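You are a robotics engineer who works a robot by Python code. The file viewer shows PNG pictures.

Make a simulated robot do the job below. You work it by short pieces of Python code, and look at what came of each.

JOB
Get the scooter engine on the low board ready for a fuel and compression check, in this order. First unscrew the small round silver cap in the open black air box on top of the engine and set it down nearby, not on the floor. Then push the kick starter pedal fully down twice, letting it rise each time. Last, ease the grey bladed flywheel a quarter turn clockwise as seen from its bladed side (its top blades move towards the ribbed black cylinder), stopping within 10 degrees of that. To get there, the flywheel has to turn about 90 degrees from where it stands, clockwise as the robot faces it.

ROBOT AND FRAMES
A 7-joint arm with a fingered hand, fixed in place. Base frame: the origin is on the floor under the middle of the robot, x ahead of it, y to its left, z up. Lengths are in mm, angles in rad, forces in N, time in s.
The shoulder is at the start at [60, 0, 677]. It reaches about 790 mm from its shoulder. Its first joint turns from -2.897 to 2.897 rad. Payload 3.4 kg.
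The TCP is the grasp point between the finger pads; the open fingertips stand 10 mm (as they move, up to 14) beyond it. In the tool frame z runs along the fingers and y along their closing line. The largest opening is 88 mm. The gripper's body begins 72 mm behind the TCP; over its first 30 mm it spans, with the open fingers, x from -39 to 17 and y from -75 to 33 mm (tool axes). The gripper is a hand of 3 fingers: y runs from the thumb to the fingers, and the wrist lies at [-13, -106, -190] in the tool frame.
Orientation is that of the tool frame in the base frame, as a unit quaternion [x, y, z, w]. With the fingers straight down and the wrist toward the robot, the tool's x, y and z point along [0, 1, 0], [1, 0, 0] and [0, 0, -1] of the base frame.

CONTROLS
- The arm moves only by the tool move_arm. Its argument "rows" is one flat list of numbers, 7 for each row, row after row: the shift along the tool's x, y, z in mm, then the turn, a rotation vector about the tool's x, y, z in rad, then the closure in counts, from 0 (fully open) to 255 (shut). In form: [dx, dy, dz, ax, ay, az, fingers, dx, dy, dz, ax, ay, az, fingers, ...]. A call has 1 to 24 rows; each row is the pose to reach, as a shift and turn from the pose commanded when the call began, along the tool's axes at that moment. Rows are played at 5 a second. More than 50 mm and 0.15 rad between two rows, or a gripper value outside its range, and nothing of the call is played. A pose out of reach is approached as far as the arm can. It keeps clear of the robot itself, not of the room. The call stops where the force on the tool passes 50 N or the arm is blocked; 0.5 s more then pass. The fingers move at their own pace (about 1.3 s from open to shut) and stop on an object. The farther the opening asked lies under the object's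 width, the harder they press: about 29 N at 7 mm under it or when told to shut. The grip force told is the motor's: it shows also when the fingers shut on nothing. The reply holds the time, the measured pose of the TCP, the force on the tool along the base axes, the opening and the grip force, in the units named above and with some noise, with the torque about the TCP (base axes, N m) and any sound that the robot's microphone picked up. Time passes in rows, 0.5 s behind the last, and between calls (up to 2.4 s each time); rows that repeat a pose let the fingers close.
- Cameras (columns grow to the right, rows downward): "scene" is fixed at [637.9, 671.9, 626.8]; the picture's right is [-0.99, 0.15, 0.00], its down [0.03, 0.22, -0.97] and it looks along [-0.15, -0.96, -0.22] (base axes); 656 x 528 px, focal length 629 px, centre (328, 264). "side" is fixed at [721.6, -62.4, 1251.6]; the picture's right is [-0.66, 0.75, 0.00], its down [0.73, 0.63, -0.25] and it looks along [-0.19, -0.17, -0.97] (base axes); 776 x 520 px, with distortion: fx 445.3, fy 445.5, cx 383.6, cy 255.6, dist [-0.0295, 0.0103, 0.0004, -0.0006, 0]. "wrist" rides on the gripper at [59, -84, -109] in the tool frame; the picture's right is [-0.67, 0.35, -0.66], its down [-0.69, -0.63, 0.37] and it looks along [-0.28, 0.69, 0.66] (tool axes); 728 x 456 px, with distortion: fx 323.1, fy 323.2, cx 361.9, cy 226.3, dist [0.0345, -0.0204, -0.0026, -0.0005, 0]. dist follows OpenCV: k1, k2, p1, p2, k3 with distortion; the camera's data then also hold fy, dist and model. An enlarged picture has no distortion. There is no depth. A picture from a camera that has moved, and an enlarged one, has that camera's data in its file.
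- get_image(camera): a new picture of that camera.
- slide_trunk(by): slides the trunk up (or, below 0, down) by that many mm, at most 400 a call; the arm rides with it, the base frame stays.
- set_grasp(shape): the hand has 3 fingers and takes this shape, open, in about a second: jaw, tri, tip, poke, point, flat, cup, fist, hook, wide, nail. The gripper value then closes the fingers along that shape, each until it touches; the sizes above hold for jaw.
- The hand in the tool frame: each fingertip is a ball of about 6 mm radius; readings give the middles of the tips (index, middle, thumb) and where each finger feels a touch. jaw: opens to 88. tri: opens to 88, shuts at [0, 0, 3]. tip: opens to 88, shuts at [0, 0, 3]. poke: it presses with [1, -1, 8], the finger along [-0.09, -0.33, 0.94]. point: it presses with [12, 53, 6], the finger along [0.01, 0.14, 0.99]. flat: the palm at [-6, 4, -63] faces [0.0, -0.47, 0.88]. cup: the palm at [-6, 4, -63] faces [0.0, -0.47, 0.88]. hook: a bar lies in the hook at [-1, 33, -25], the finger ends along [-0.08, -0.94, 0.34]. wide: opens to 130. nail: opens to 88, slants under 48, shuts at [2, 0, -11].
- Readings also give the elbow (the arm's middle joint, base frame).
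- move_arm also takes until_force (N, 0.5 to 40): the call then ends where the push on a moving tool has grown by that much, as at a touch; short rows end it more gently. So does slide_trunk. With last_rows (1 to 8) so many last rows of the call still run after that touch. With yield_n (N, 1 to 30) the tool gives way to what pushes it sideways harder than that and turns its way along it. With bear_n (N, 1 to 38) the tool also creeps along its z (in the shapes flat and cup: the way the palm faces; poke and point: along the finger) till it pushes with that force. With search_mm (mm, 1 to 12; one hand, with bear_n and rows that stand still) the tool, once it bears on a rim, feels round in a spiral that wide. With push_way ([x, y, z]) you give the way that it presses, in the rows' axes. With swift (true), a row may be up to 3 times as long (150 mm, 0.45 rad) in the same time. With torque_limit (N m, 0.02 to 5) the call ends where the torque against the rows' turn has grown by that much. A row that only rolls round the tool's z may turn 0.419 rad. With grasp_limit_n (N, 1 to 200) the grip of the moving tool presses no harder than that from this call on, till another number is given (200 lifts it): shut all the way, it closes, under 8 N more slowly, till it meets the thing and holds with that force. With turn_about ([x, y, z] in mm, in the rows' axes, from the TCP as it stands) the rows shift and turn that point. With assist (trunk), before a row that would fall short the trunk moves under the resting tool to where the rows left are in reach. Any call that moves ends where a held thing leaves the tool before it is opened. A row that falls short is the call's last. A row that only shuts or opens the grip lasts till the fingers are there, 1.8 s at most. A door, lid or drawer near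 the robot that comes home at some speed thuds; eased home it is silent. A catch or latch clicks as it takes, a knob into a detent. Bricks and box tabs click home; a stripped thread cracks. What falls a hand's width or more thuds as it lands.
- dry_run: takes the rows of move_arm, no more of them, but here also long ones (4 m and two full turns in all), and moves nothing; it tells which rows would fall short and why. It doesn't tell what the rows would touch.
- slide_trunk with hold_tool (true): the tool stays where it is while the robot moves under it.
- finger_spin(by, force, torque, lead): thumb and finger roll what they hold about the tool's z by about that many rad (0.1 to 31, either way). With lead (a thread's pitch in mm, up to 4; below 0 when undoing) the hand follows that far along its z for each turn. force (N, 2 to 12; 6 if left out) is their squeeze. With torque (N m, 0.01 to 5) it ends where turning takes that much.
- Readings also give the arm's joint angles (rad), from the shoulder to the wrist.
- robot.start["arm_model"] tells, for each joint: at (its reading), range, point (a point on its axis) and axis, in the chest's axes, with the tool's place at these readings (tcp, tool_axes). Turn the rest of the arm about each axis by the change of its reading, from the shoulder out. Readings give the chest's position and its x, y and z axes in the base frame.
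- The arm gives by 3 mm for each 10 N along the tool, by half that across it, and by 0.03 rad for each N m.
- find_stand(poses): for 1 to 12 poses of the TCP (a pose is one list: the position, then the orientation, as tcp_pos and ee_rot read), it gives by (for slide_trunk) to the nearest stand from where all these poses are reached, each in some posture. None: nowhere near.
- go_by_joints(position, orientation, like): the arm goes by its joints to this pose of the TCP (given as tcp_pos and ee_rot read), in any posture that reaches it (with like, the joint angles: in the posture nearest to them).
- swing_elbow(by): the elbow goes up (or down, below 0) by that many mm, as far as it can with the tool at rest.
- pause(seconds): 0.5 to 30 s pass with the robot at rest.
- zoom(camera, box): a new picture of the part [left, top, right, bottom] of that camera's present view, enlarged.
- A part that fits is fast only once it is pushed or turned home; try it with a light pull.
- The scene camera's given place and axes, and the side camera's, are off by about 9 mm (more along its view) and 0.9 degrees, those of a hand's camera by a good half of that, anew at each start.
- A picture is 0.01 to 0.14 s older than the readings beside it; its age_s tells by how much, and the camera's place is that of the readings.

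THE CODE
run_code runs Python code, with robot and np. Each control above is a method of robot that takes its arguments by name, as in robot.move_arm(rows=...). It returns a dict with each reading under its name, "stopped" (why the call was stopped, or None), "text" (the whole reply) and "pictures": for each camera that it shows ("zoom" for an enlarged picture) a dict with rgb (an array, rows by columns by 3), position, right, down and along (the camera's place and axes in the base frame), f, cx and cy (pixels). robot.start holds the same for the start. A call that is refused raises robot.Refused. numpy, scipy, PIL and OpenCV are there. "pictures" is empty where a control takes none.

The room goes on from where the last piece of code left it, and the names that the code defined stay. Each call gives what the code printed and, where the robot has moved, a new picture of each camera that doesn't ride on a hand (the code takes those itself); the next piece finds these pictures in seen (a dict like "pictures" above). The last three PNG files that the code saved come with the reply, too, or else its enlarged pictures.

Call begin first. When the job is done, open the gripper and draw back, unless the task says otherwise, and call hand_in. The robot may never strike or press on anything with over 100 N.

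Request:
begin()

```text
The code runs in /workdir/runs/start0.
time_s: 0.0
tcp_pos: [332.2, -302.4, 631.2]
ee_rot: [0.707, 0.707, 0.0, 0.0]
contact_force: [-0.8, 0.5, 0.5]
torque: [-0.03, -0.04, 0.03]
finger_gap: 87.5
finger_force: 0.2
shape: jaw
fingertips: [[5.3, 49.1, 2.6], [-8.8, 49.3, 3.7], [-0.4, -50.2, 1.1]]
joint angles: [1.084, 0.115, 0.0, 1.927, 0.738, 0.911, -1.494]
elbow: [90.1, -56.2, 931.2]
trunk travel left (down, up): [-150.0, 440.0]
chest position: [0.5, -0.7, 676.1]
chest axes: [[1.0, 0.0002, 0.0006], [-0.0002, 1.0, -0.0001], [-0.0006, 0.0001, 1.0]]
at 0 s; pictures: scene, side
```

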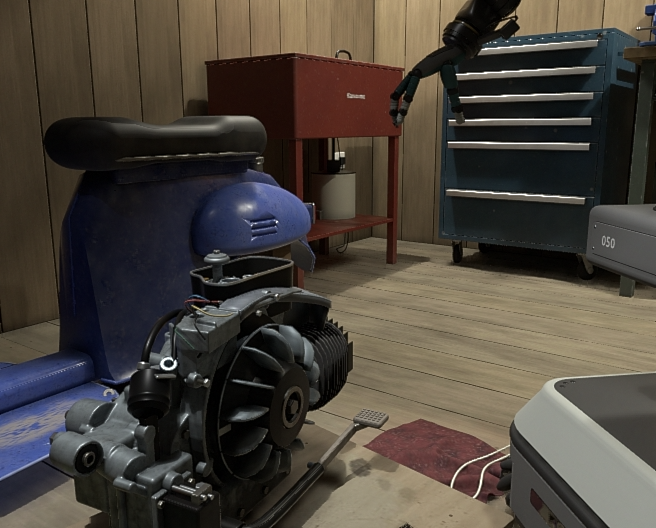

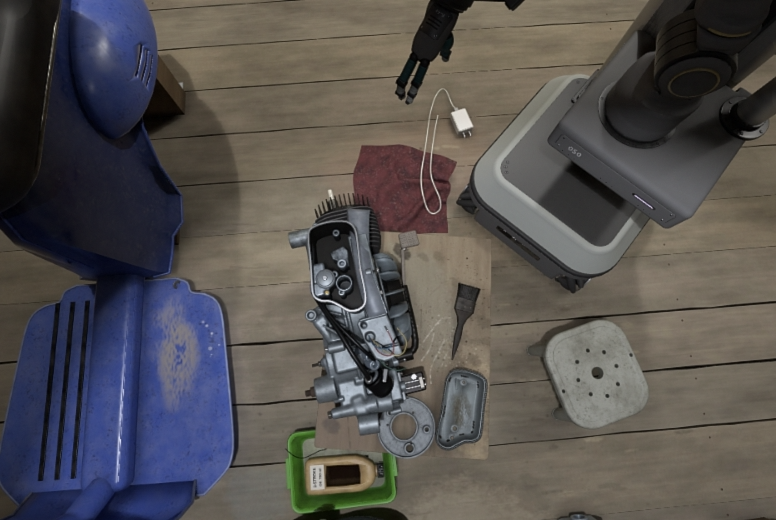

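```python
import numpy as np
from PIL import Image
print(robot.start.keys())
for k,p in robot.start['pictures'].items():
    print(k,{a:(b if a!='rgb' else b.shape) for a,b in p.items()})
print(robot.start['arm_model'])
def save(p,name):
    Image.fromarray(p['rgb']).save(name)
z1=robot.zoom(camera='side',box=[280,180,440,340])
z2=robot.zoom(camera='scene',box=[170,220,330,350])
z3=robot.zoom(camera='scene',box=[170,280,430,528])
for z in (z1,z2,z3):
    p=z['pictures']['zoom']; print({a:(b if a!='rgb' else b.shape) for a,b in p.items()})
```

```text
dict_keys(['stopped', 'text', 'time_s', 'tcp_pos', 'ee_rot', 'contact_force', 'torque', 'finger_gap', 'finger_force', 'shape', 'fingertips', 'joint angles', 'elbow', 'trunk travel left (down, up)', 'chest position', 'chest axes', 'pictures', 'arm_model'])
scene {'position': array([637.9, 671.9, 626.8]), 'right': array([-0.9888,  0.1493,  0.    ]), 'down': array([ 0.0334,  0.221 , -0.9747]), 'along': array([-0.1455, -0.9638, -0.2235]), 'f': 629.1, 'cx': 328.0, 'cy': 264.0, 'age_s': 0.103, 'rgb': (528, 656, 3)}
wrist {'position': array([ 248.5, -243.1,  741.4]), 'right': array([ 0.3481, -0.6707,  0.655 ]), 'down': array([-0.6286, -0.6854, -0.3678]), 'along': array([ 0.6955, -0.2837, -0.6602]), 'f': 323.1, 'cx': 361.9, 'cy': 226.3, 'fy': 323.2, 'dist': array([ 0.0345, -0.0204, -0.0026, -0.0005,  0.    ]), 'model': 'radial', 'age_s': 0.128, 'rgb': (456, 728, 3)}
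side {'position': array([ 721.6,  -62.4, 1251.6]), 'right': array([-0.656 ,  0.7548,  0.    ]), 'down': array([ 0.7303,  0.6347, -0.2524]), 'along': array([-0.1905, -0.1656, -0.9676]), 'f': 445.3, 'cx': 383.6, 'cy': 255.6, 'fy': 445.5, 'dist': array([-0.0295,  0.0103,  0.0004, -0.0006,  0.    ]), 'model': 'radial', 'age_s': 0.12, 'rgb': (520, 776, 3)}
{'at': [1.08385, 0.11467, 0.00052, 1.92615, 0.73827, 0.91106, -1.49365], 'range': [[-2.86234, 2.86234], [-1.46608, 2.05949], [-2.56563, 2.56563], [0.03491, 2.56563], [-2.86234, 2.86234], [-2.00713, 2.00713], [-3.00197, 3.00197]], 'point': [[60.3, 0.0, -153.2], [60.4, 0.0, 0.3], [64.6, -7.9, 77.9], [90.4, -56.4, 255.0], [139.2, -148.4, 240.5], [227.3, -314.8, 144.8], [269.4, -314.8, 88.9]], 'axis': [[-0.0006, 0.0001, -1.0], [0.8838, 0.4679, -0.0005], [0.0541, -0.1011, 0.9934], [0.8836, 0.4683, -0.0005], [0.4173, -0.7877, -0.4531], [0.7966, 0.0771, 0.5996], [0.6013, 0.0001, -0.799]], 'slides': [False, False, False, False, False, False, False], 'tcp': [333.1, -302.1, -45.0], 'tool_axes': [[-0.0002, 1.0, 0.0], [1.0, 0.0002, -0.0006], [-0.0006, 0.0, -1.0]]}
{'position': array([ 721.6,  -62.4, 1251.6]), 'right': array([-0.656 ,  0.7548,  0.    ]), 'down': array([ 0.7303,  0.6347, -0.2524]), 'along': array([-0.1905, -0.1656, -0.9676]), 'f': 1442.8, 'cx': 464.6, 'cy': 245.4, 'age_s': 0.12, 'rgb': (519, 776, 3)}
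{'position': array([637.9, 671.9, 626.8]), 'right': array([-0.9888,  0.1493,  0.    ]), 'down': array([ 0.0334,  0.221 , -0.9747]), 'along': array([-0.1455, -0.9638, -0.2235]), 'f': 2555.0, 'cx': 644.8, 'cy': 178.7, 'age_s': 0.103, 'rgb': (528, 656, 3)}
{'position': array([637.9, 671.9, 626.8]), 'right': array([-0.9888,  0.1493,  0.    ]), 'down': array([ 0.0334,  0.221 , -0.9747]), 'along': array([-0.1455, -0.9638, -0.2235]), 'f': 1339.3, 'cx': 387.6, 'cy': -34.1, 'age_s': 0.103, 'rgb': (528, 656, 3)}
at 0 s; pictures: 002_zoom.png, 003_zoom.png, 004_zoom.png
```

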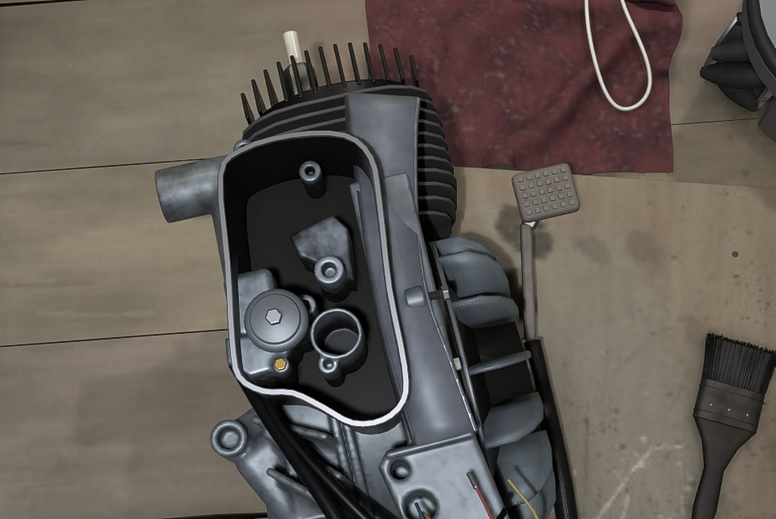

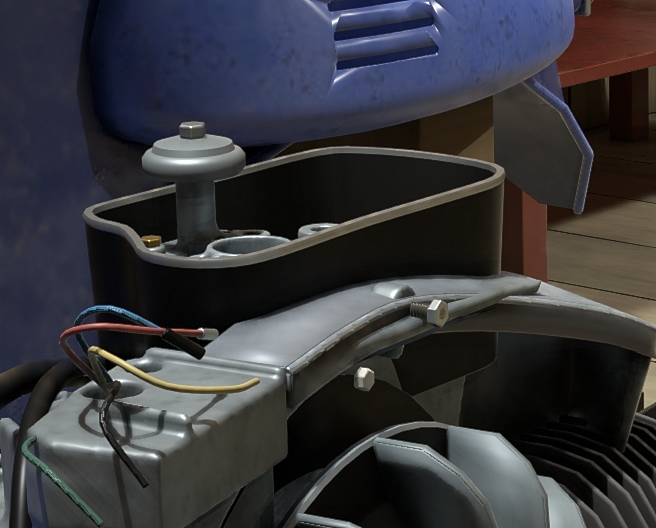

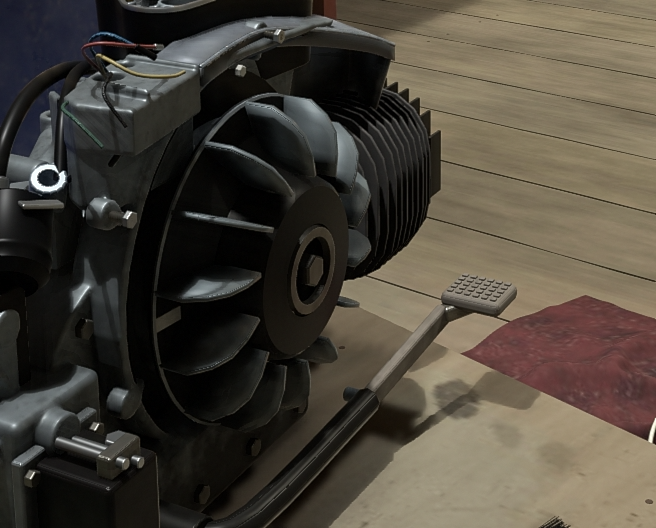

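```python
import cv2
from scipy.spatial.transform import Rotation as Rot
np.set_printoptions(precision=3,suppress=True,linewidth=160)
def ray(p,u,v):
    fx=p['f'];fy=p.get('fy',fx)
    if 'dist' in p:
        K=np.array([[fx,0,p['cx']],[0,fy,p['cy']],[0,0,1.]])
        x,y=cv2.undistortPoints(np.array([[[u,v]]],float),K,np.array(p['dist'],float))[0,0]
    else:
        x=(u-p['cx'])/fx;y=(v-p['cy'])/fy
    d=np.array(p['right'])*x+np.array(p['down'])*y+np.array(p['along'])
    return np.array(p['position'],float),d/np.linalg.norm(d)
def proj(p,P):
    P=np.atleast_2d(np.array(P,float))-p['position']
    c=np.stack([P@p['right'],P@p['down'],P@p['along']],1)
    fx=p['f'];fy=p.get('fy',fx)
    K=np.array([[fx,0,p['cx']],[0,fy,p['cy']],[0,0,1.]])
    uv,_=cv2.projectPoints(c,np.zeros(3),np.zeros(3),K,np.array(p.get('dist',np.zeros(5)),float))
    return uv[:,0,:]
def tri(*obs):
    A=np.zeros((3,3));b=np.zeros(3);rs=[]
    for p,u,v in obs:
        o,d=ray(p,u,v);M=np.eye(3)-np.outer(d,d);A+=M;b+=M@o;rs.append((o,M))
    X=np.linalg.solve(A,b)
    return X,[round(float(np.linalg.norm(M@(X-o))),1) for o,M in rs]
def onz(p,u,v,z):
    o,d=ray(p,u,v);return o+d*(z-o[2])/d[2]
def onplane(p,u,v,P0,n):
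    o,d=ray(p,u,v);return o+d*((np.array(P0)-o)@n)/(d@n)
Z1,Z2,Z3=[z['pictures']['zoom'] for z in (z1,z2,z3)]
print('cap hex',tri((Z1,273,317),(Z2,192,124)))
print('brass',tri((Z1,280,365),(Z2,151,238)))
print('pedal',tri((Z1,546,191),(Z3,480,289)))
print('pedal c1',tri((Z1,581,208),(Z3,498,308)))
print('bolt',tri((Z1,447,295),(Z2,437,313)))
print('bolt2',tri((Z1,458,364),(Z2,365,379)))
S0=robot.start['pictures']
Image.fromarray(S0['wrist']['rgb']).save('w.png')
z4=robot.zoom(camera='side',box=[300,290,520,480])
z5=robot.zoom(camera='scene',box=[30,330,330,528])
save(z4['pictures']['zoom'],'z4.png');save(z5['pictures']['zoom'],'z5.png')
```

```text
cap hex (array([ 665.414, -257.051,  437.579]), [0.4, 0.4])
brass (array([ 681.382, -243.251,  398.678]), [0.5, 0.5])
pedal (array([ 432.635, -228.583,  167.916]), [0.5, 0.5])
pedal c1 (array([ 425.399, -199.126,  166.986]), [0.1, 0.1])
bolt (array([ 580.778, -199.202,  378.613]), [0.1, 0.1])
bolt2 (array([ 607.533, -167.189,  365.459]), [0.2, 0.2])
at 0 s; pictures: w.png, z4.png, z5.png
```

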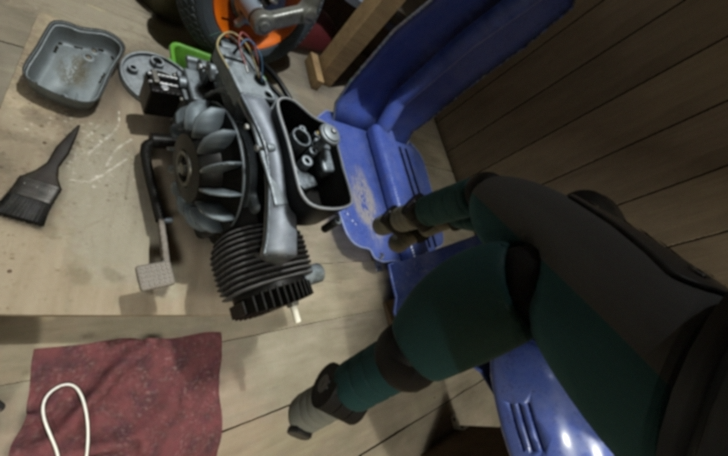

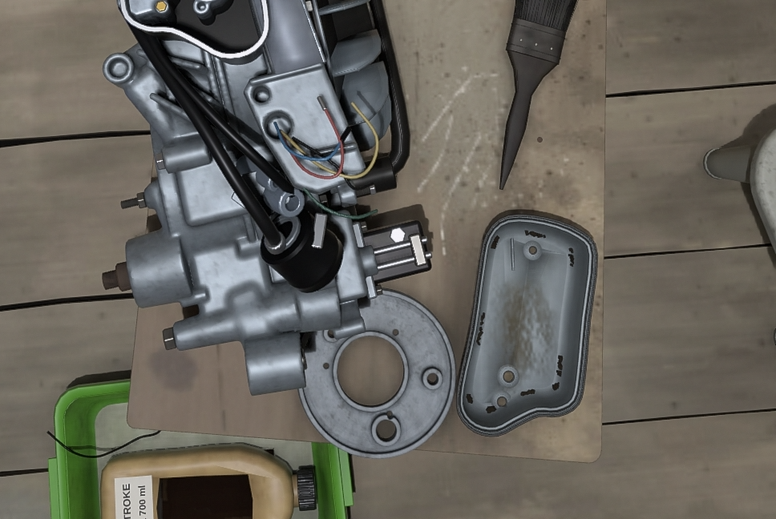

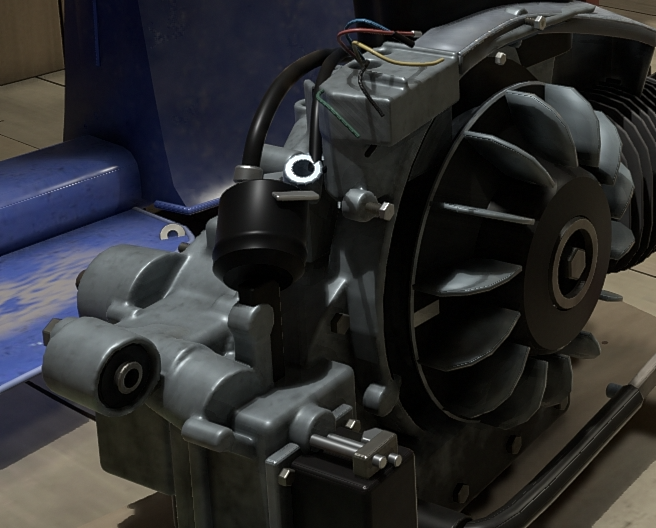

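```python
ST={'last':robot.start,'grip':0}
def RR(r=None):
    r=r or ST['last'];return Rot.from_quat(r['ee_rot']).as_matrix()
def PP(r=None):
    r=r or ST['last'];return np.array(r['tcp_pos'],float)
def show(r):
    ST['last']=r
    print('t',r['time_s'],'pos',r['tcp_pos'],'q',r['ee_rot'],'F',r['contact_force'],'T',r['torque'],'gap',r['finger_gap'],'ff',r['finger_force'],'stop',r['stopped'])
    return r
def mkrows(pos,R=None,grip=None,step=40,rstep=0.12,P0=None,R0=None):
    P0=PP() if P0 is None else P0;R0=RR() if R0 is None else R0
    grip=ST['grip'] if grip is None else grip
    d=R0.T@(np.array(pos,float)-P0)
    rv=np.zeros(3) if R is None else Rot.from_matrix(R0.T@R).as_rotvec()
    n=int(max(1,np.ceil(np.linalg.norm(d)/step),np.ceil(np.linalg.norm(rv)/rstep)))
    return [list(d*(i/n))+list(rv*(i/n))+[grip] for i in range(1,n+1)]
def flat(rows): return [float(x) for r in rows for x in r]
def move(pos,R=None,grip=None,step=40,rstep=0.12,**kw):
    if grip is not None: ST['grip']=grip
    for it in range(6):
        rows=mkrows(pos,R,grip,step,rstep)
        r=show(robot.move_arm(rows=flat(rows[:24]),**kw))
        if len(rows)<=24 or r['stopped']: break
    return r
def dry(pos,R=None):
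    rows=mkrows(pos,R,None,200,0.4)
    return robot.dry_run(rows=flat(rows))['text']
RD=np.array([[0,1,0],[1,0,0],[0,0,-1.]]).T
def Rz(a): return Rot.from_euler('z',a,degrees=True).as_matrix()
def Ry(a): return Rot.from_euler('y',a,degrees=True).as_matrix()
def Rx(a): return Rot.from_euler('x',a,degrees=True).as_matrix()
def wr(name=None):
    p=robot.get_image(camera='wrist')['pictures']['wrist']
    if name: save(p,name)
    return p
def zm(cam,box,name=None):
    p=robot.zoom(camera=cam,box=[int(b) for b in box])['pictures']['zoom']
    if name: save(p,name)
    return p
print(dry([640,-257,540],RD))
r=move([640,-257,540],RD)
print(r['text'])
W1=wr('w1.png')
print(proj(W1,[665,-257,437]))
```

```text
every row is in reach
fingertips at the last pose, as now bent (base frame): [[690.0, -252.0, 539.0], [691.0, -266.0, 538.0], [591.0, -257.0, 540.0]]
t 2.5 pos [642.2, -257.9, 540.6] q [0.707, 0.707, -0.001, 0.0] F [0.6, 0.3, 0.6] T [0.0, 0.0, 0.0] gap 87.6 ff 0.1 stop None
time_s: 2.5
tcp_pos: [642.2, -257.9, 540.6]
ee_rot: [0.707, 0.707, -0.001, 0.0]
contact_force: [0.6, 0.3, 0.6]
torque: [0.0, 0.0, 0.0]
finger_gap: 87.6
finger_force: 0.1
shape: jaw
fingertips: [[5.3, 49.1, 2.6], [-8.8, 49.3, 3.7], [-0.4, -50.2, 1.1]]
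joint angles: [0.504, 1.018, -0.024, 0.836, 0.471, 0.763, -0.768]
elbow: [270.4, -117.2, 786.6]
joints allow a turn about the tool's z of: [1.396, -0.175]
trunk travel left (down, up): [-150.0, 440.0]
chest position: [0.9, -0.7, 676.1]
chest axes: [[1.0, 0.0, -0.0001], [0.0, 1.0, 0.0], [0.0001, 0.0, 1.0]]
[[275.719 295.904]]
at 2 s; pictures: scene, side, w1.png
```

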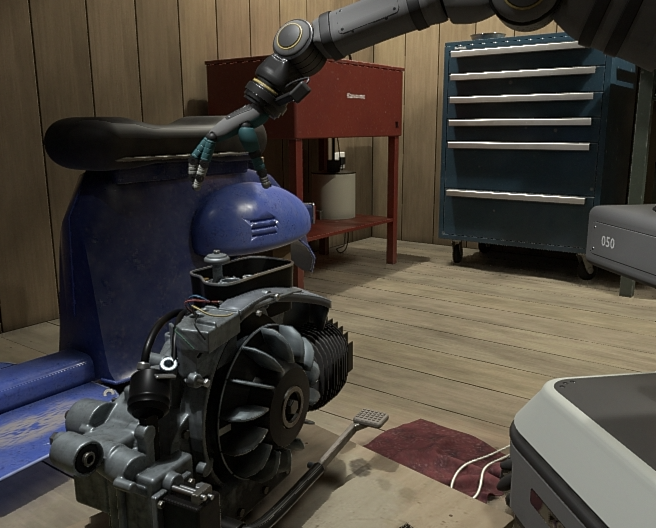

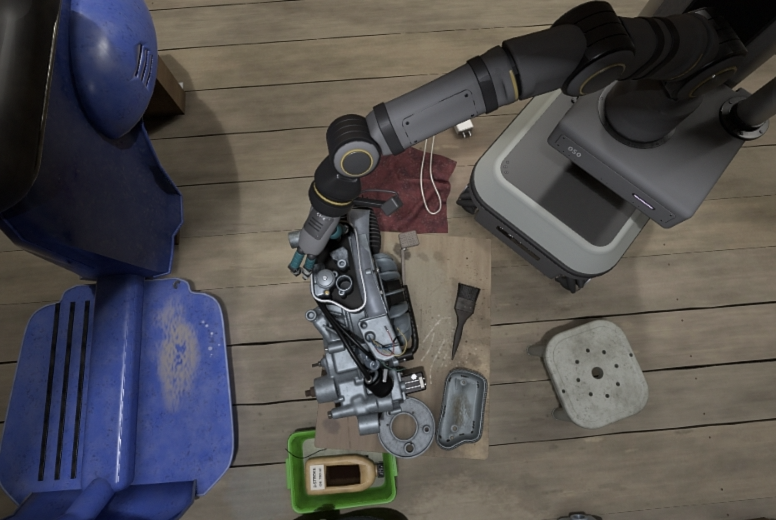

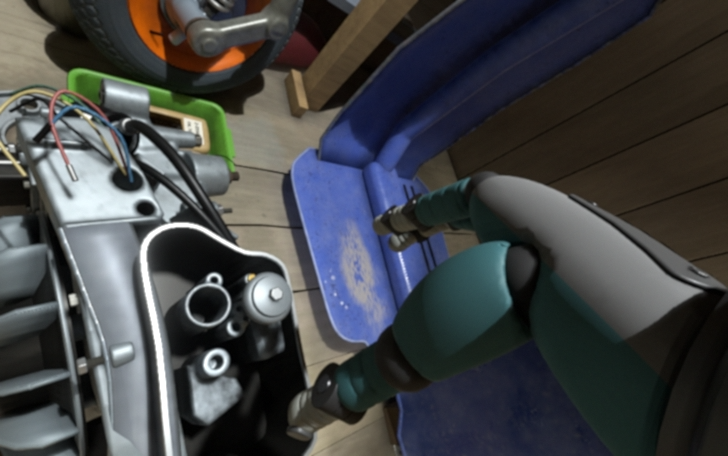

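```python
def tips(r=None):
    r=r or ST['last'];return PP(r)+np.array(r['fingertips'])@RR(r).T
def mark(p,pts,name,rad=5):
    im=p['rgb'].copy()
    for u,v in proj(p,pts):
        cv2.circle(im,(int(round(u)),int(round(v))),rad,(255,0,0),1);cv2.circle(im,(int(round(u)),int(round(v))),1,(255,255,0),-1)
    Image.fromarray(im).save(name)
a=zm('scene',[165,160,305,280]); mark(a,np.vstack([tips(),[[665,-257,437.5]]]),'a.png')
b=zm('side',[270,230,370,310]); mark(b,np.vstack([tips(),[[665,-257,437.5]]]),'b.png')
c=zm('wrist',[220,250,340,450]); mark(c,np.vstack([tips(),[[665,-257,437.5]]]),'c.png')
print(tips())
```

```text
[[ 691.296 -252.604  537.923]
 [ 691.495 -266.705  536.843]
 [ 591.998 -258.302  539.572]]
at 2 s; pictures: a.png, b.png, c.png
```

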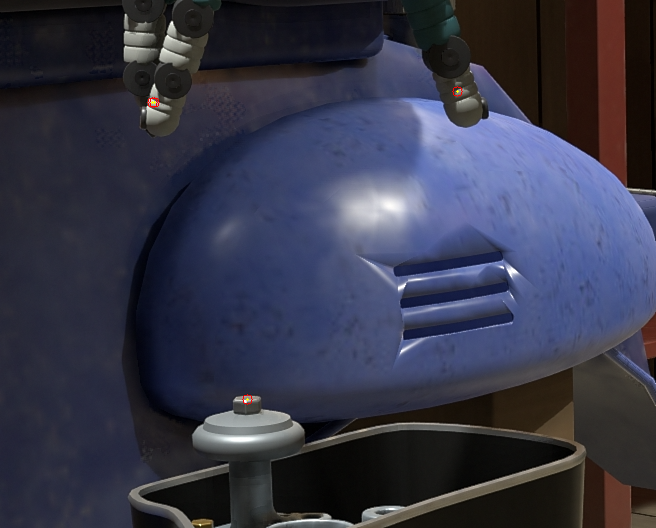

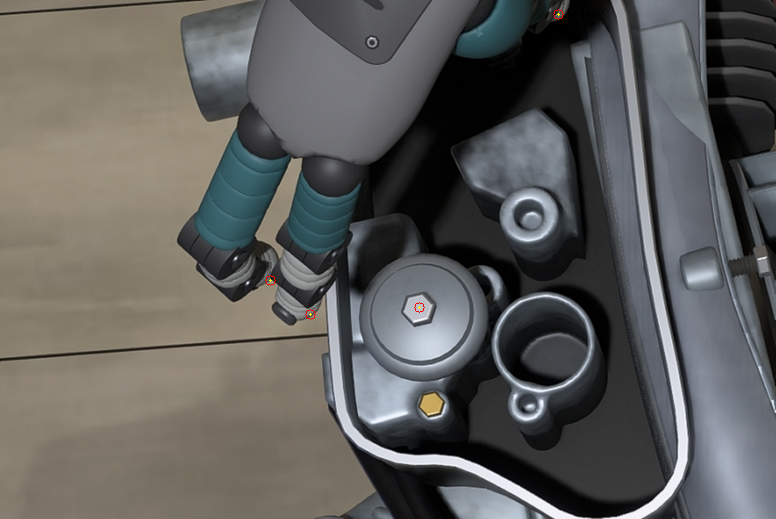

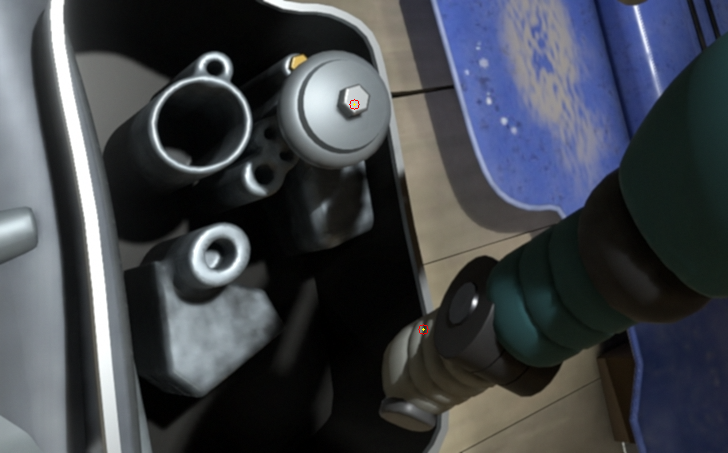

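```python
OBS=[('scene',a,ST['last']),('side',b,ST['last']),('wrist',c,ST['last'])]
r=show(robot.slide_trunk(by=-120,hold_tool=True)); print(r['text'])
for ang in (-60,-30,30,60,90):
    print(ang,dry([665,-255,470],Rz(ang)@RD)[:300])
```

```text
t 5.0 pos [643.2, -255.8, 541.5] q [0.707, 0.707, 0.001, 0.001] F [0.2, -0.5, -0.4] T [0.02, 0.0, 0.0] gap 87.6 ff 0.1 stop None
time_s: 5.0
tcp_pos: [643.2, -255.8, 541.5]
ee_rot: [0.707, 0.707, 0.001, 0.001]
contact_force: [0.2, -0.5, -0.4]
torque: [0.02, 0.0, 0.0]
finger_gap: 87.6
finger_force: 0.1
shape: jaw
fingertips: [[5.3, 49.1, 2.6], [-8.8, 49.3, 3.7], [-0.4, -50.2, 1.1]]
joint angles: [0.494, 1.072, -0.099, 0.356, 0.428, 1.159, -0.578]
elbow: [275.6, -120.4, 647.3]
trunk travel left (down, up): [-30.0, 560.0]
chest position: [-0.6, -0.0, 557.6]
chest axes: [[1.0, 0.0, -0.0001], [0.0, 1.0, 0.0], [0.0001, 0.0, 1.0]]
-60 every row is in reach
fingertips at the last pose, as now bent (base frame): [[693.0, -296.0, 467.0], [681.0, -304.0, 466.0], [639.0, -213.0, 468.0]]
-30 every row is in reach
fingertips at the last pose, as now bent (base frame): [[709.0, -276.0, 467.0], [703.0, -289.0, 466.0], [621.0, -231.0, 468.0]]
30 would fall short: row 1, 2 (row 1: the arm is stretched; short by 28.0 mm and 0.209 rad; no clear posture reaches the last pose from here; it does with the tool turned by [-0.14, -0.506, 0.0] rad about the base axes; with assist the robot looks for a place from which the rows are in reach)
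fingertip
60 would fall short: row 1, 2, 3 (row 1: the arm is stretched; short by 23.0 mm and 0.314 rad; no clear posture reaches the last pose from here; with assist the robot looks for a place from which the rows are in reach)
fingertips at the last pose, as now bent (base frame): [[684.0, -211.0, 467.0], [697
90 would fall short: row 1, 2, 3, 4 (row 1: the arm is stretched; short by 17.0 mm and 0.367 rad; no clear posture reaches the last pose from here; with assist the robot looks for a place from which the rows are in reach)
fingertips at the last pose, as now bent (base frame): [[659.0, -207.0, 467.0], [
at 5 s; pictures: scene, side
```

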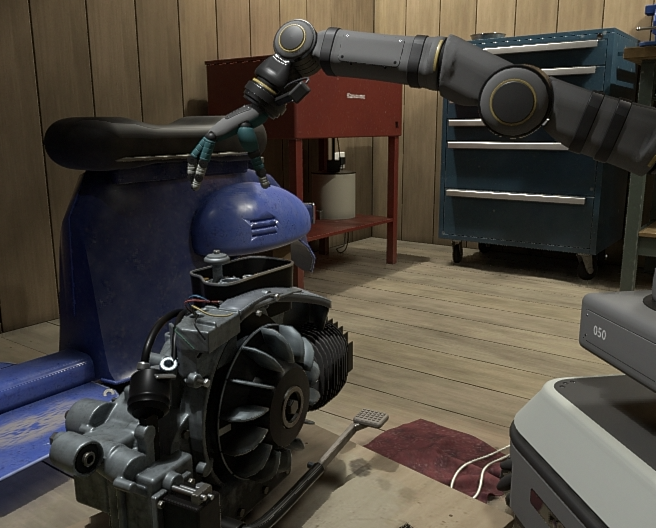

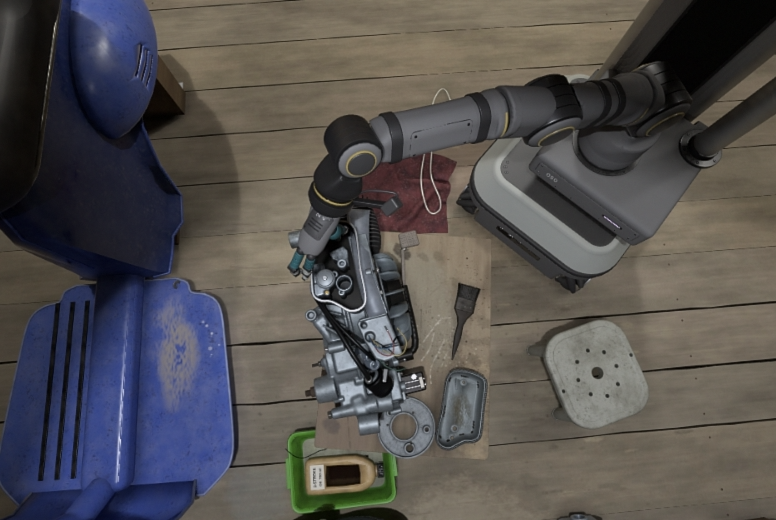

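```python
r=show(robot.slide_trunk(by=80,hold_tool=True))
r=show(robot.set_grasp(shape='tip')); print(r['fingertips'])
WS=[(W1,OBS[0][2])]
def snap(i):
    r=show(robot.pause(seconds=0.5))
    p=wr(); WS.append((p,r))
    u,v=proj(p,[667,-254,440])[0]
    return p
move([655,-245,510],Rz(-22)@RD); p2=snap(2); save(p2,'p2.png')
move([650,-230,510],Rz(-60)@RD); p3=snap(3); save(p3,'p3.png')
move([664,-255,480],Rz(-22)@RD); p4=snap(4); save(p4,'p4.png')
```

```text
t 6.8 pos [643.2, -255.8, 540.3] q [0.707, 0.707, 0.0, 0.0] F [0.4, -1.0, 0.9] T [0.02, 0.02, 0.01] gap 87.6 ff 0.1 stop None
t 7.7 pos [643.4, -255.9, 540.7] q [0.707, 0.707, 0.0, 0.0] F [0.4, -0.6, -0.1] T [-0.01, 0.03, -0.01] gap 88.2 ff 0.1 stop None
[[0.9, 49.8, 2.6], [-7.7, -2.7, -35.2], [-0.4, -50.2, 1.1]]
t 9.2 pos [655.4, -244.4, 511.0] q [0.828, 0.56, 0.001, -0.002] F [-0.8, -0.3, 0.5] T [0.02, -0.01, 0.0] gap 88.2 ff 0.0 stop None
t 9.7 pos [655.4, -244.4, 510.6] q [0.828, 0.561, 0.0, -0.003] F [-0.2, 0.5, 0.2] T [0.04, 0.03, 0.01] gap 88.2 ff 0.0 stop None
t 11.6 pos [647.4, -229.7, 508.4] q [0.966, 0.258, 0.002, 0.004] F [0.6, -0.8, 0.1] T [0.0, 0.05, 0.03] gap 88.2 ff 0.1 stop None
t 12.1 pos [647.5, -229.7, 508.5] q [0.966, 0.258, 0.002, 0.002] F [-0.4, -0.1, 1.4] T [0.01, -0.01, 0.02] gap 88.2 ff 0.0 stop None
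t 13.9 pos [664.3, -257.5, 480.6] q [0.829, 0.559, -0.003, 0.0] F [0.6, -0.4, -0.1] T [-0.02, 0.0, -0.01] gap 88.2 ff 0.0 stop None
t 14.4 pos [664.2, -257.5, 480.4] q [0.83, 0.558, -0.003, 0.0] F [-0.3, 0.3, 0.5] T [0.01, 0.01, 0.01] gap 88.2 ff 0.1 stop None
at 14 s; pictures: scene, side, p2.png, p3.png, p4.png
```

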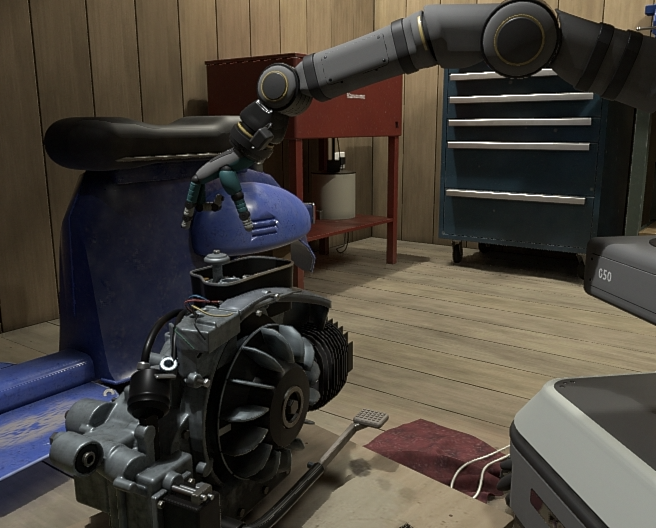

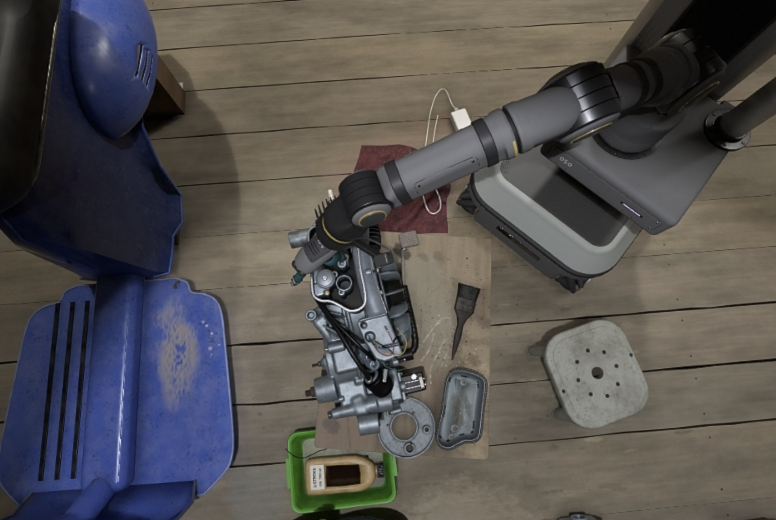

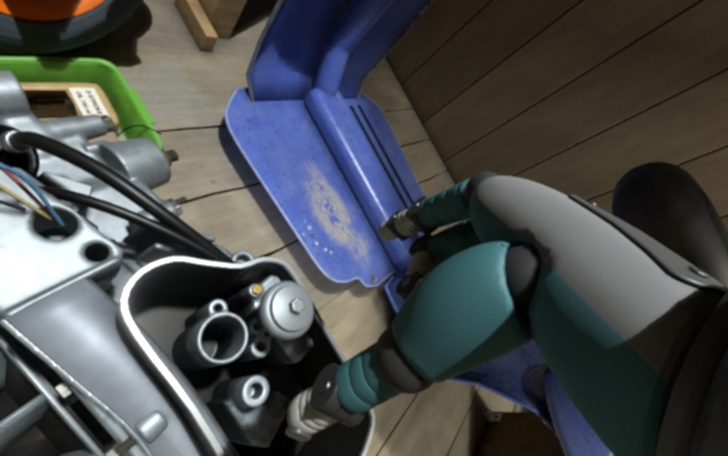

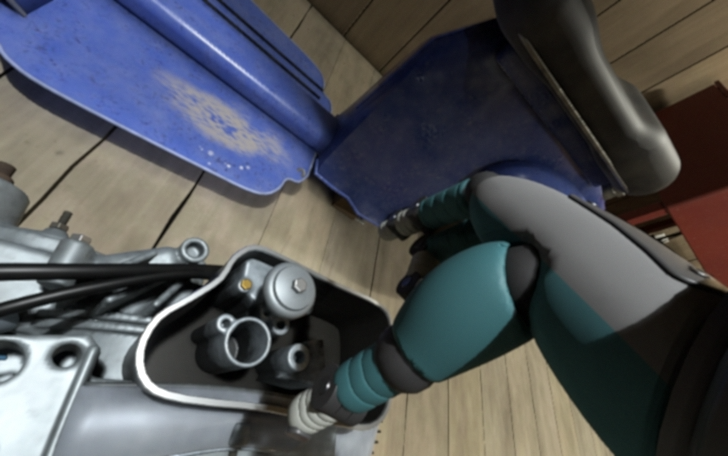

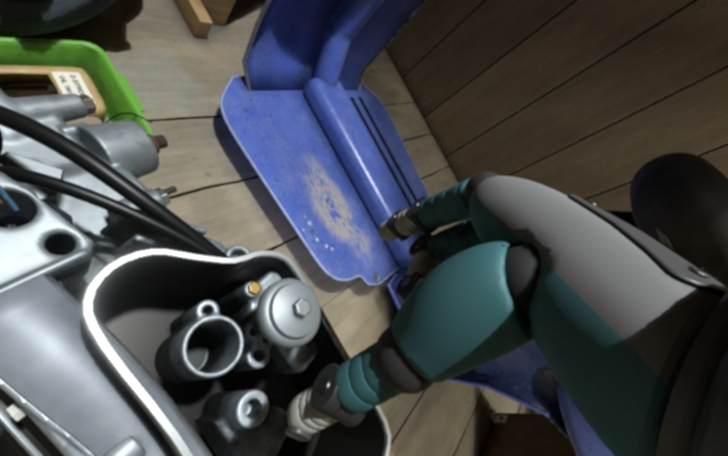

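```python
r=move([666,-254,470],Rz(-22)@RD,grip=85)
r=show(robot.pause(seconds=0.6));print(r['fingertips'])
a2=zm('scene',[165,195,275,285]); mark(a2,np.vstack([tips(),[[665,-257,437.5]]]),'a.png')
b2=zm('side',[280,240,370,305]); mark(b2,np.vstack([tips(),[[665,-257,437.5]]]),'b.png')
c2=zm('wrist',[230,210,450,390]); mark(c2,np.vstack([tips(),[[665,-257,437.5]]]),'c.png')
OBS+=[('scene',a2,r),('side',b2,r),('wrist',c2,r)]
print(tips());print(proj(a2,tips()),proj(b2,tips()),proj(c2,tips()))
```

```text
t 15.2 pos [667.1, -253.3, 468.7] q [0.83, 0.558, -0.003, 0.0] F [0.0, 0.3, -0.1] T [-0.01, -0.04, 0.0] gap 68.7 ff 0.0 stop None
t 15.8 pos [667.3, -253.4, 468.8] q [0.83, 0.558, -0.003, 0.0] F [-0.4, 0.0, -0.4] T [0.02, -0.01, 0.02] gap 56.9 ff 0.2 stop None
[[-0.3, 35.4, 2.7], [-7.9, -2.5, -39.6], [0.3, -36.4, 2.0]]
[[ 699.955 -267.048  465.983]
 [ 662.2   -259.639  508.447]
 [ 633.696 -239.39   466.92 ]]
[[163.399 211.981]
 [307.814  45.254]
 [429.389 220.397]] [[231.795 358.786]
 [344.453 213.12 ]
 [521.3   219.583]] [[449.127  80.221]
 [591.332 185.529]
 [299.327 385.711]]
at 16 s; pictures: scene, side, a.png, b.png, c.png
```

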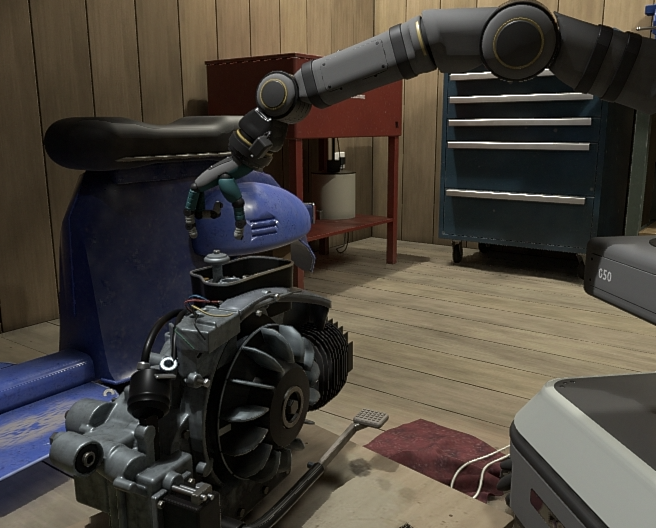

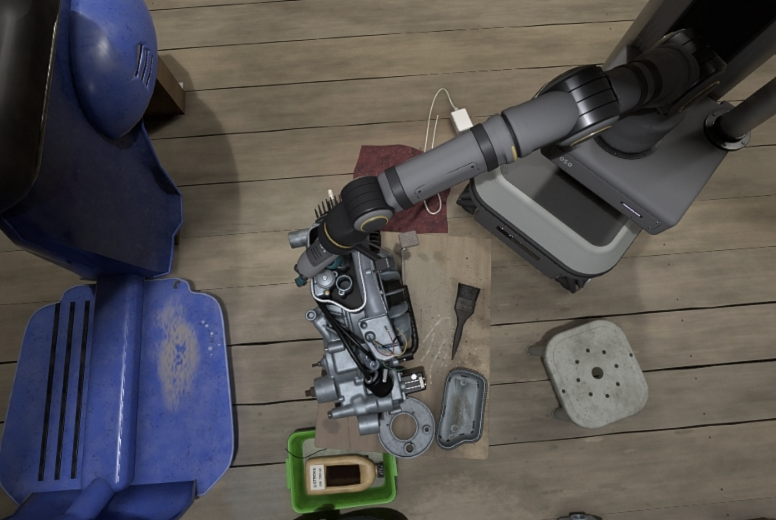

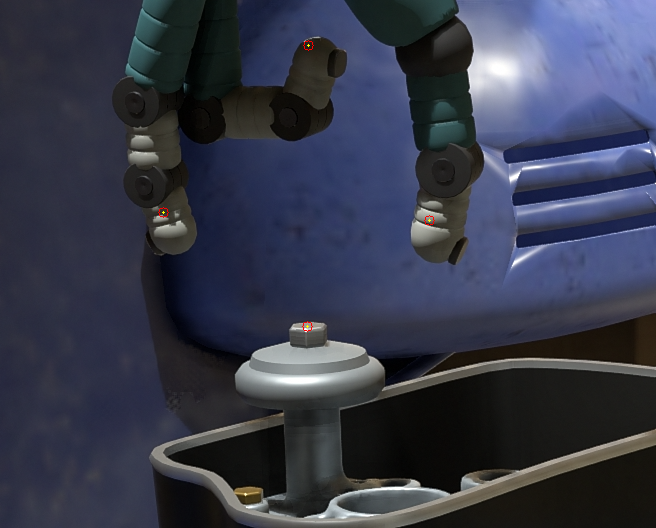

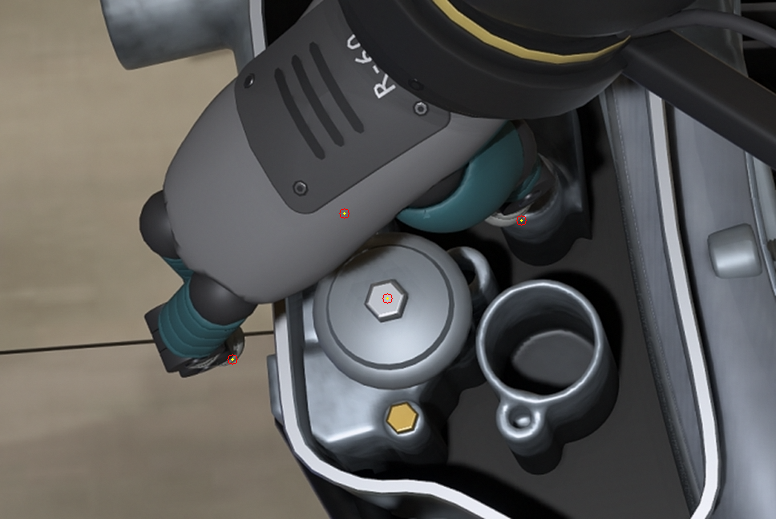

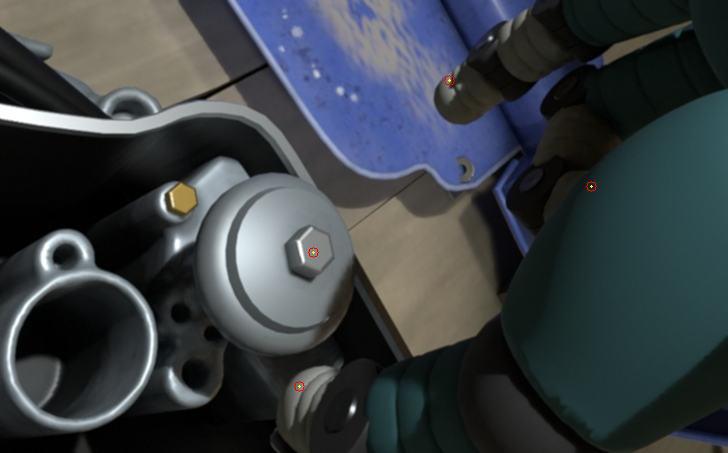

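```python
from scipy.optimize import least_squares
def corr(p,cam,X):
    i={'scene':0,'side':6,'wrist':12}[cam]
    B=np.array([p['right'],p['down'],p['along']],float).T
    q=dict(p); q['position']=np.array(p['position'])+B@X[i:i+3]
    B2=B@Rot.from_rotvec(X[i+3:i+6]).as_matrix()
    q['right'],q['down'],q['along']=B2.T
    return q
r1=OBS[0][2]; r2=OBS[3][2]
known=[('scene',a,tips(r1)[0],(161,118)),('scene',a,tips(r1)[2],(464,109)),
('side',b,tips(r1)[0],(297,303)),('side',b,tips(r1)[1],(256,265)),
('wrist',c,tips(r1)[2],(420,372)),
('scene',a2,tips(r2)[0],(173,232)),('scene',a2,tips(r2)[1],(314,60)),('scene',a2,tips(r2)[2],(435,240)),
('side',b2,tips(r2)[0],(218,345)),
('wrist',c2,tips(r2)[0],(459,100)),('wrist',c2,tips(r2)[2],(310,413))]
feat={'hex':[('side',b2,386,300),('scene',a2,308,326),('wrist',c2,314,249),('wrist',c,356,99),('wrist',p2,297,305),('wrist',p3,299,285),('wrist',p4,302,308)],
'brass':[('side',b2,402,417),('scene',a2,248,491),('wrist',c2,182,198),('wrist',p2,257,289),('wrist',p3,245,285),('wrist',p4,253,288)],
'boss':[('side',b,528,214),('wrist',c,221,253),('wrist',p2,256,391),('wrist',p3,298,357),('wrist',p4,253,406)],
'pedal':[('side',Z1,546,191),('scene',Z3,480,289),('wrist',S0['wrist'],154,276)],
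'bolt':[('side',Z1,447,295),('scene',Z2,437,313),('wrist',W1,83,366)],
'bolt2':[('side',Z1,458,364),('scene',Z2,365,379),('wrist',W1,73,300),('wrist',p2,63,391),('wrist',p4,16,412)]}
def BA():
    names=list(feat)
    x0=np.concatenate([np.zeros(18)]+[tri(*[o[1:] for o in feat[n]])[0] for n in names])
    sig=np.array([5,5,8,.01,.01,.01]*2+[3,3,4,.006,.006,.006])
    def res(x):
        out=[x[:18]/sig]
        def e(cam,p,P,uv,s):
            o,d=ray(corr(p,cam,x),*uv);w=P-o;return (w-d*(w@d))/s
        for cam,p,P,uv in known: out.append(e(cam,p,P,uv,1.0))
        for j,n in enumerate(names):
            for cam,p,u,v in feat[n]: out.append(e(cam,p,x[18+3*j:21+3*j],(u,v),0.8))
        return np.concatenate(out)
    s=least_squares(res,x0,x_scale=np.concatenate([sig,np.ones(len(x0)-18)]),loss='soft_l1')
    print(s.x[:18].reshape(3,6));print(np.linalg.norm(s.fun[18:].reshape(-1,3),axis=1))
    for j,n in enumerate(names):print(n,s.x[18+3*j:21+3*j])
    return s.x[:18]
CX=BA()
```

```text
[[ 0.448 -0.498  2.15   0.005 -0.003 -0.001]
 [-1.66   0.141  0.959 -0.005  0.007  0.004]
 [-1.022 -5.075 -0.929  0.001 -0.003  0.003]]
[0.768 0.866 0.447 0.541 2.663 0.393 1.415 0.663 0.679 1.037 0.58  0.075 0.238 1.679 0.221 0.083 0.618 0.831 0.502 0.182 1.86  0.59  1.074 0.471 0.412 0.365
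 0.711 0.574 0.719 0.506 0.305 0.372 1.296 0.146 1.171 0.362 0.203 0.302 0.563 0.279]
hex [ 666.227 -249.743  444.253]
brass [ 682.272 -235.988  405.871]
boss [ 620.416 -253.625  403.462]
pedal [ 437.513 -217.66   180.917]
bolt [ 582.876 -192.955  385.744]
bolt2 [ 609.445 -160.516  372.912]
at 16 s; pictures: none, as the robot has not moved
```

```python
CAP=np.array([666.2,-249.8,430.4])
RC=Rz(-22)@RD
r=move([CAP[0],CAP[1],455],RC,step=15)
r=move([CAP[0],CAP[1],432],RC,step=8,until_force=4)
r=show(robot.pause(seconds=0.6));print(r['fingertips'],tips())
a3=zm('scene',[175,225,265,295],'a.png')
b3=zm('side',[285,245,365,305],'b.png')
c3=zm('wrist',[230,210,450,390],'c.png')
```

```text
t 16.7 pos [668.1, -250.0, 455.5] q [0.828, 0.561, 0.004, 0.0] F [1.1, -0.4, -0.3] T [0.02, 0.0, -0.01] gap 57.1 ff 0.0 stop None
t 18.3 pos [663.1, -247.9, 431.7] q [0.83, 0.558, 0.001, 0.003] F [0.4, 0.0, -0.6] T [0.02, 0.01, -0.02] gap 57.1 ff 0.1 stop None
t 18.9 pos [663.1, -247.8, 431.9] q [0.829, 0.559, 0.001, 0.004] F [0.0, -0.1, -0.4] T [0.01, 0.01, 0.02] gap 57.1 ff 0.0 stop None
[[-0.3, 35.4, 2.7], [-7.9, -2.5, -39.6], [0.3, -36.4, 2.0]] [[ 695.822 -261.362  429.475]
 [ 657.578 -253.968  471.502]
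 [ 629.48  -233.889  429.617]]
at 19 s; pictures: scene, side, a.png, b.png, c.png
```

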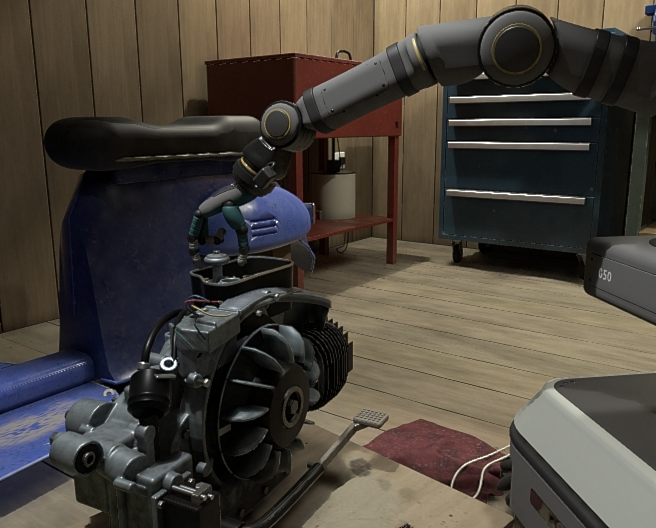

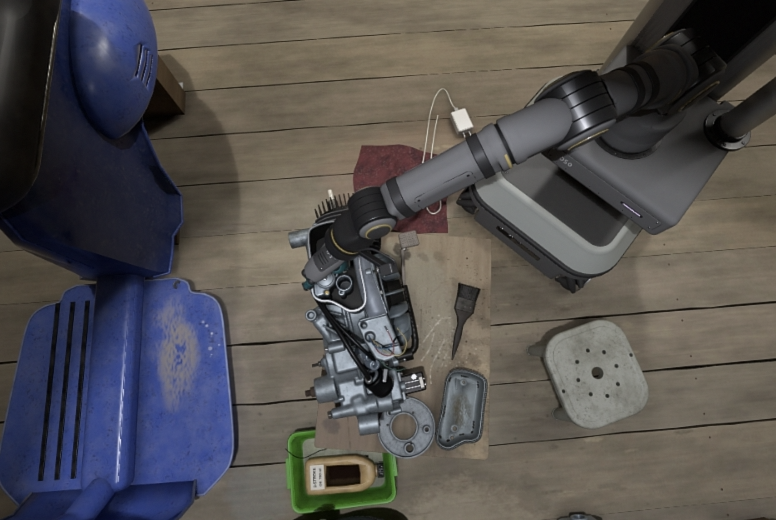

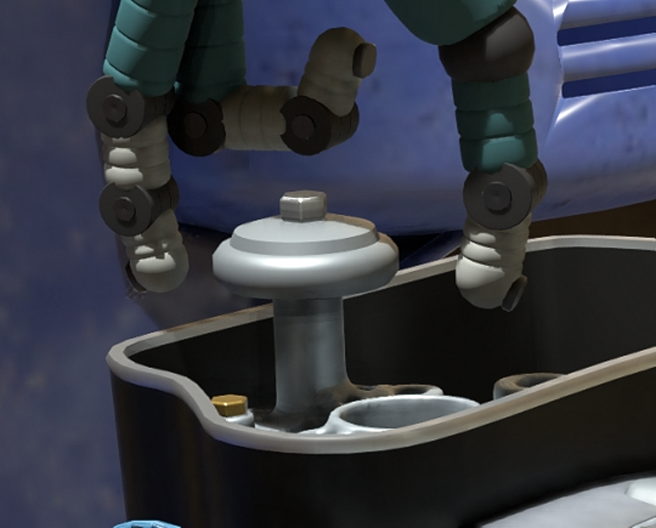

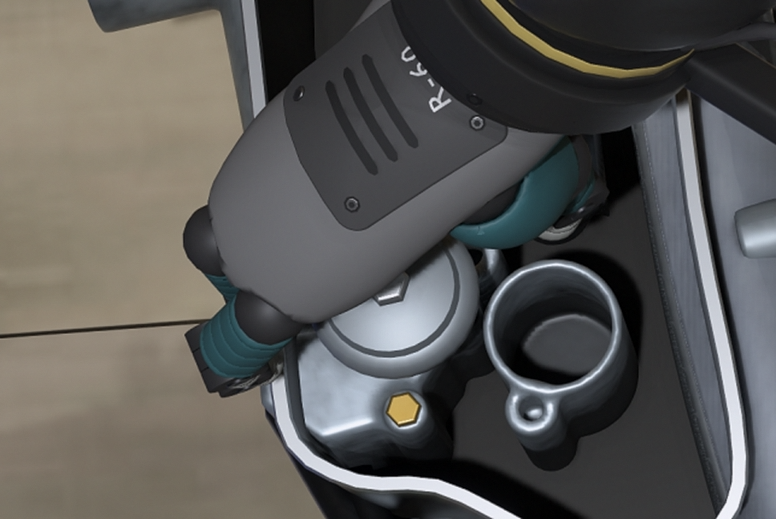

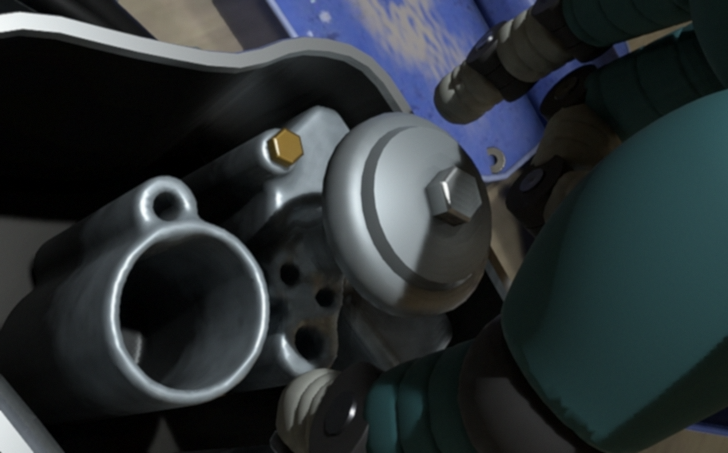

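```python
def settle(pos,R=None,tol=0.7,n=4,gain=0.8):
    for i in range(n):
        e=np.array(pos)-PP()
        if np.linalg.norm(e)<tol: break
        move(PP()+gain*e,R)
settle([666.5,-250,432.8],RC)
def hold(g,n=3,**kw):
    ST['grip']=g
    r=show(robot.move_arm(rows=flat([[0,0,0,0,0,0,g]]*n),**kw));return r
r=hold(115); print(r['fingertips'])
r=hold(255,4,grasp_limit_n=6); print(r['text'])
a3=zm('scene',[175,225,265,295],'a.png')
c3=zm('wrist',[230,210,450,390],'c.png')
```

```text
t 19.6 pos [667.3, -251.7, 433.3] q [0.83, 0.558, 0.0, -0.003] F [0.5, 0.3, 0.7] T [0.01, 0.05, -0.05] gap 57.1 ff 0.1 stop None
t 20.5 pos [664.9, -248.8, 433.2] q [0.828, 0.561, -0.002, -0.001] F [0.0, 0.5, 0.1] T [0.0, 0.0, 0.0] gap 57.1 ff 0.0 stop None
t 21.1 pos [667.2, -252.4, 432.4] q [0.828, 0.56, 0.001, 0.002] F [0.5, -0.3, -0.3] T [0.05, 0.0, -0.02] gap 57.1 ff 0.1 stop None
t 21.9 pos [665.5, -250.4, 433.2] q [0.831, 0.557, -0.001, -0.001] F [-0.6, 0.2, 0.3] T [-0.01, 0.0, -0.01] gap 57.1 ff 0.1 stop None
t 22.9 pos [666.1, -248.5, 432.0] q [0.831, 0.557, -0.001, -0.001] F [-1.2, -1.2, 0.7] T [0.01, 0.01, 0.01] gap 47.7 ff 0.1 stop None
[[-0.2, 29.9, 2.7], [-6.7, -3.3, -38.7], [0.2, -30.5, 1.9]]
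t 24.9 pos [666.2, -248.6, 431.9] q [0.831, 0.556, -0.001, -0.001] F [1.2, -0.2, -0.1] T [0.01, 0.02, -0.02] gap 32.8 ff 5.9 stop None
time_s: 24.9
tcp_pos: [666.2, -248.6, 431.9]
ee_rot: [0.831, 0.556, -0.001, -0.001]
contact_force: [1.2, -0.2, -0.1]
mean force: [0.56, -0.32, 0.01]
torque: [0.01, 0.02, -0.02]
finger_gap: 32.8
finger_force: 5.9
shape: tip
fingertips: [[-0.4, 22.2, 2.4], [-7.1, -3.6, -46.8], [0.0, -22.2, 2.1]]
touch: [[0.7, 19.0, 2.9], -, [-0.4, -17.7, 1.9]]
joint angles: [0.309, 1.154, -0.241, 0.827, 0.365, 0.546, -0.195]
elbow: [297.8, -84.8, 710.9]
joints allow a turn about the tool's z of: [0.698, -0.524]
trunk travel left (down, up): [-110.0, 480.0]
chest position: [-0.6, 0.3, 634.8]
chest axes: [[1.0, 0.0, -0.0002], [0.0, 1.0, -0.0001], [0.0002, 0.0001, 1.0]]
at 25 s; pictures: scene, side, a.png, c.png
```

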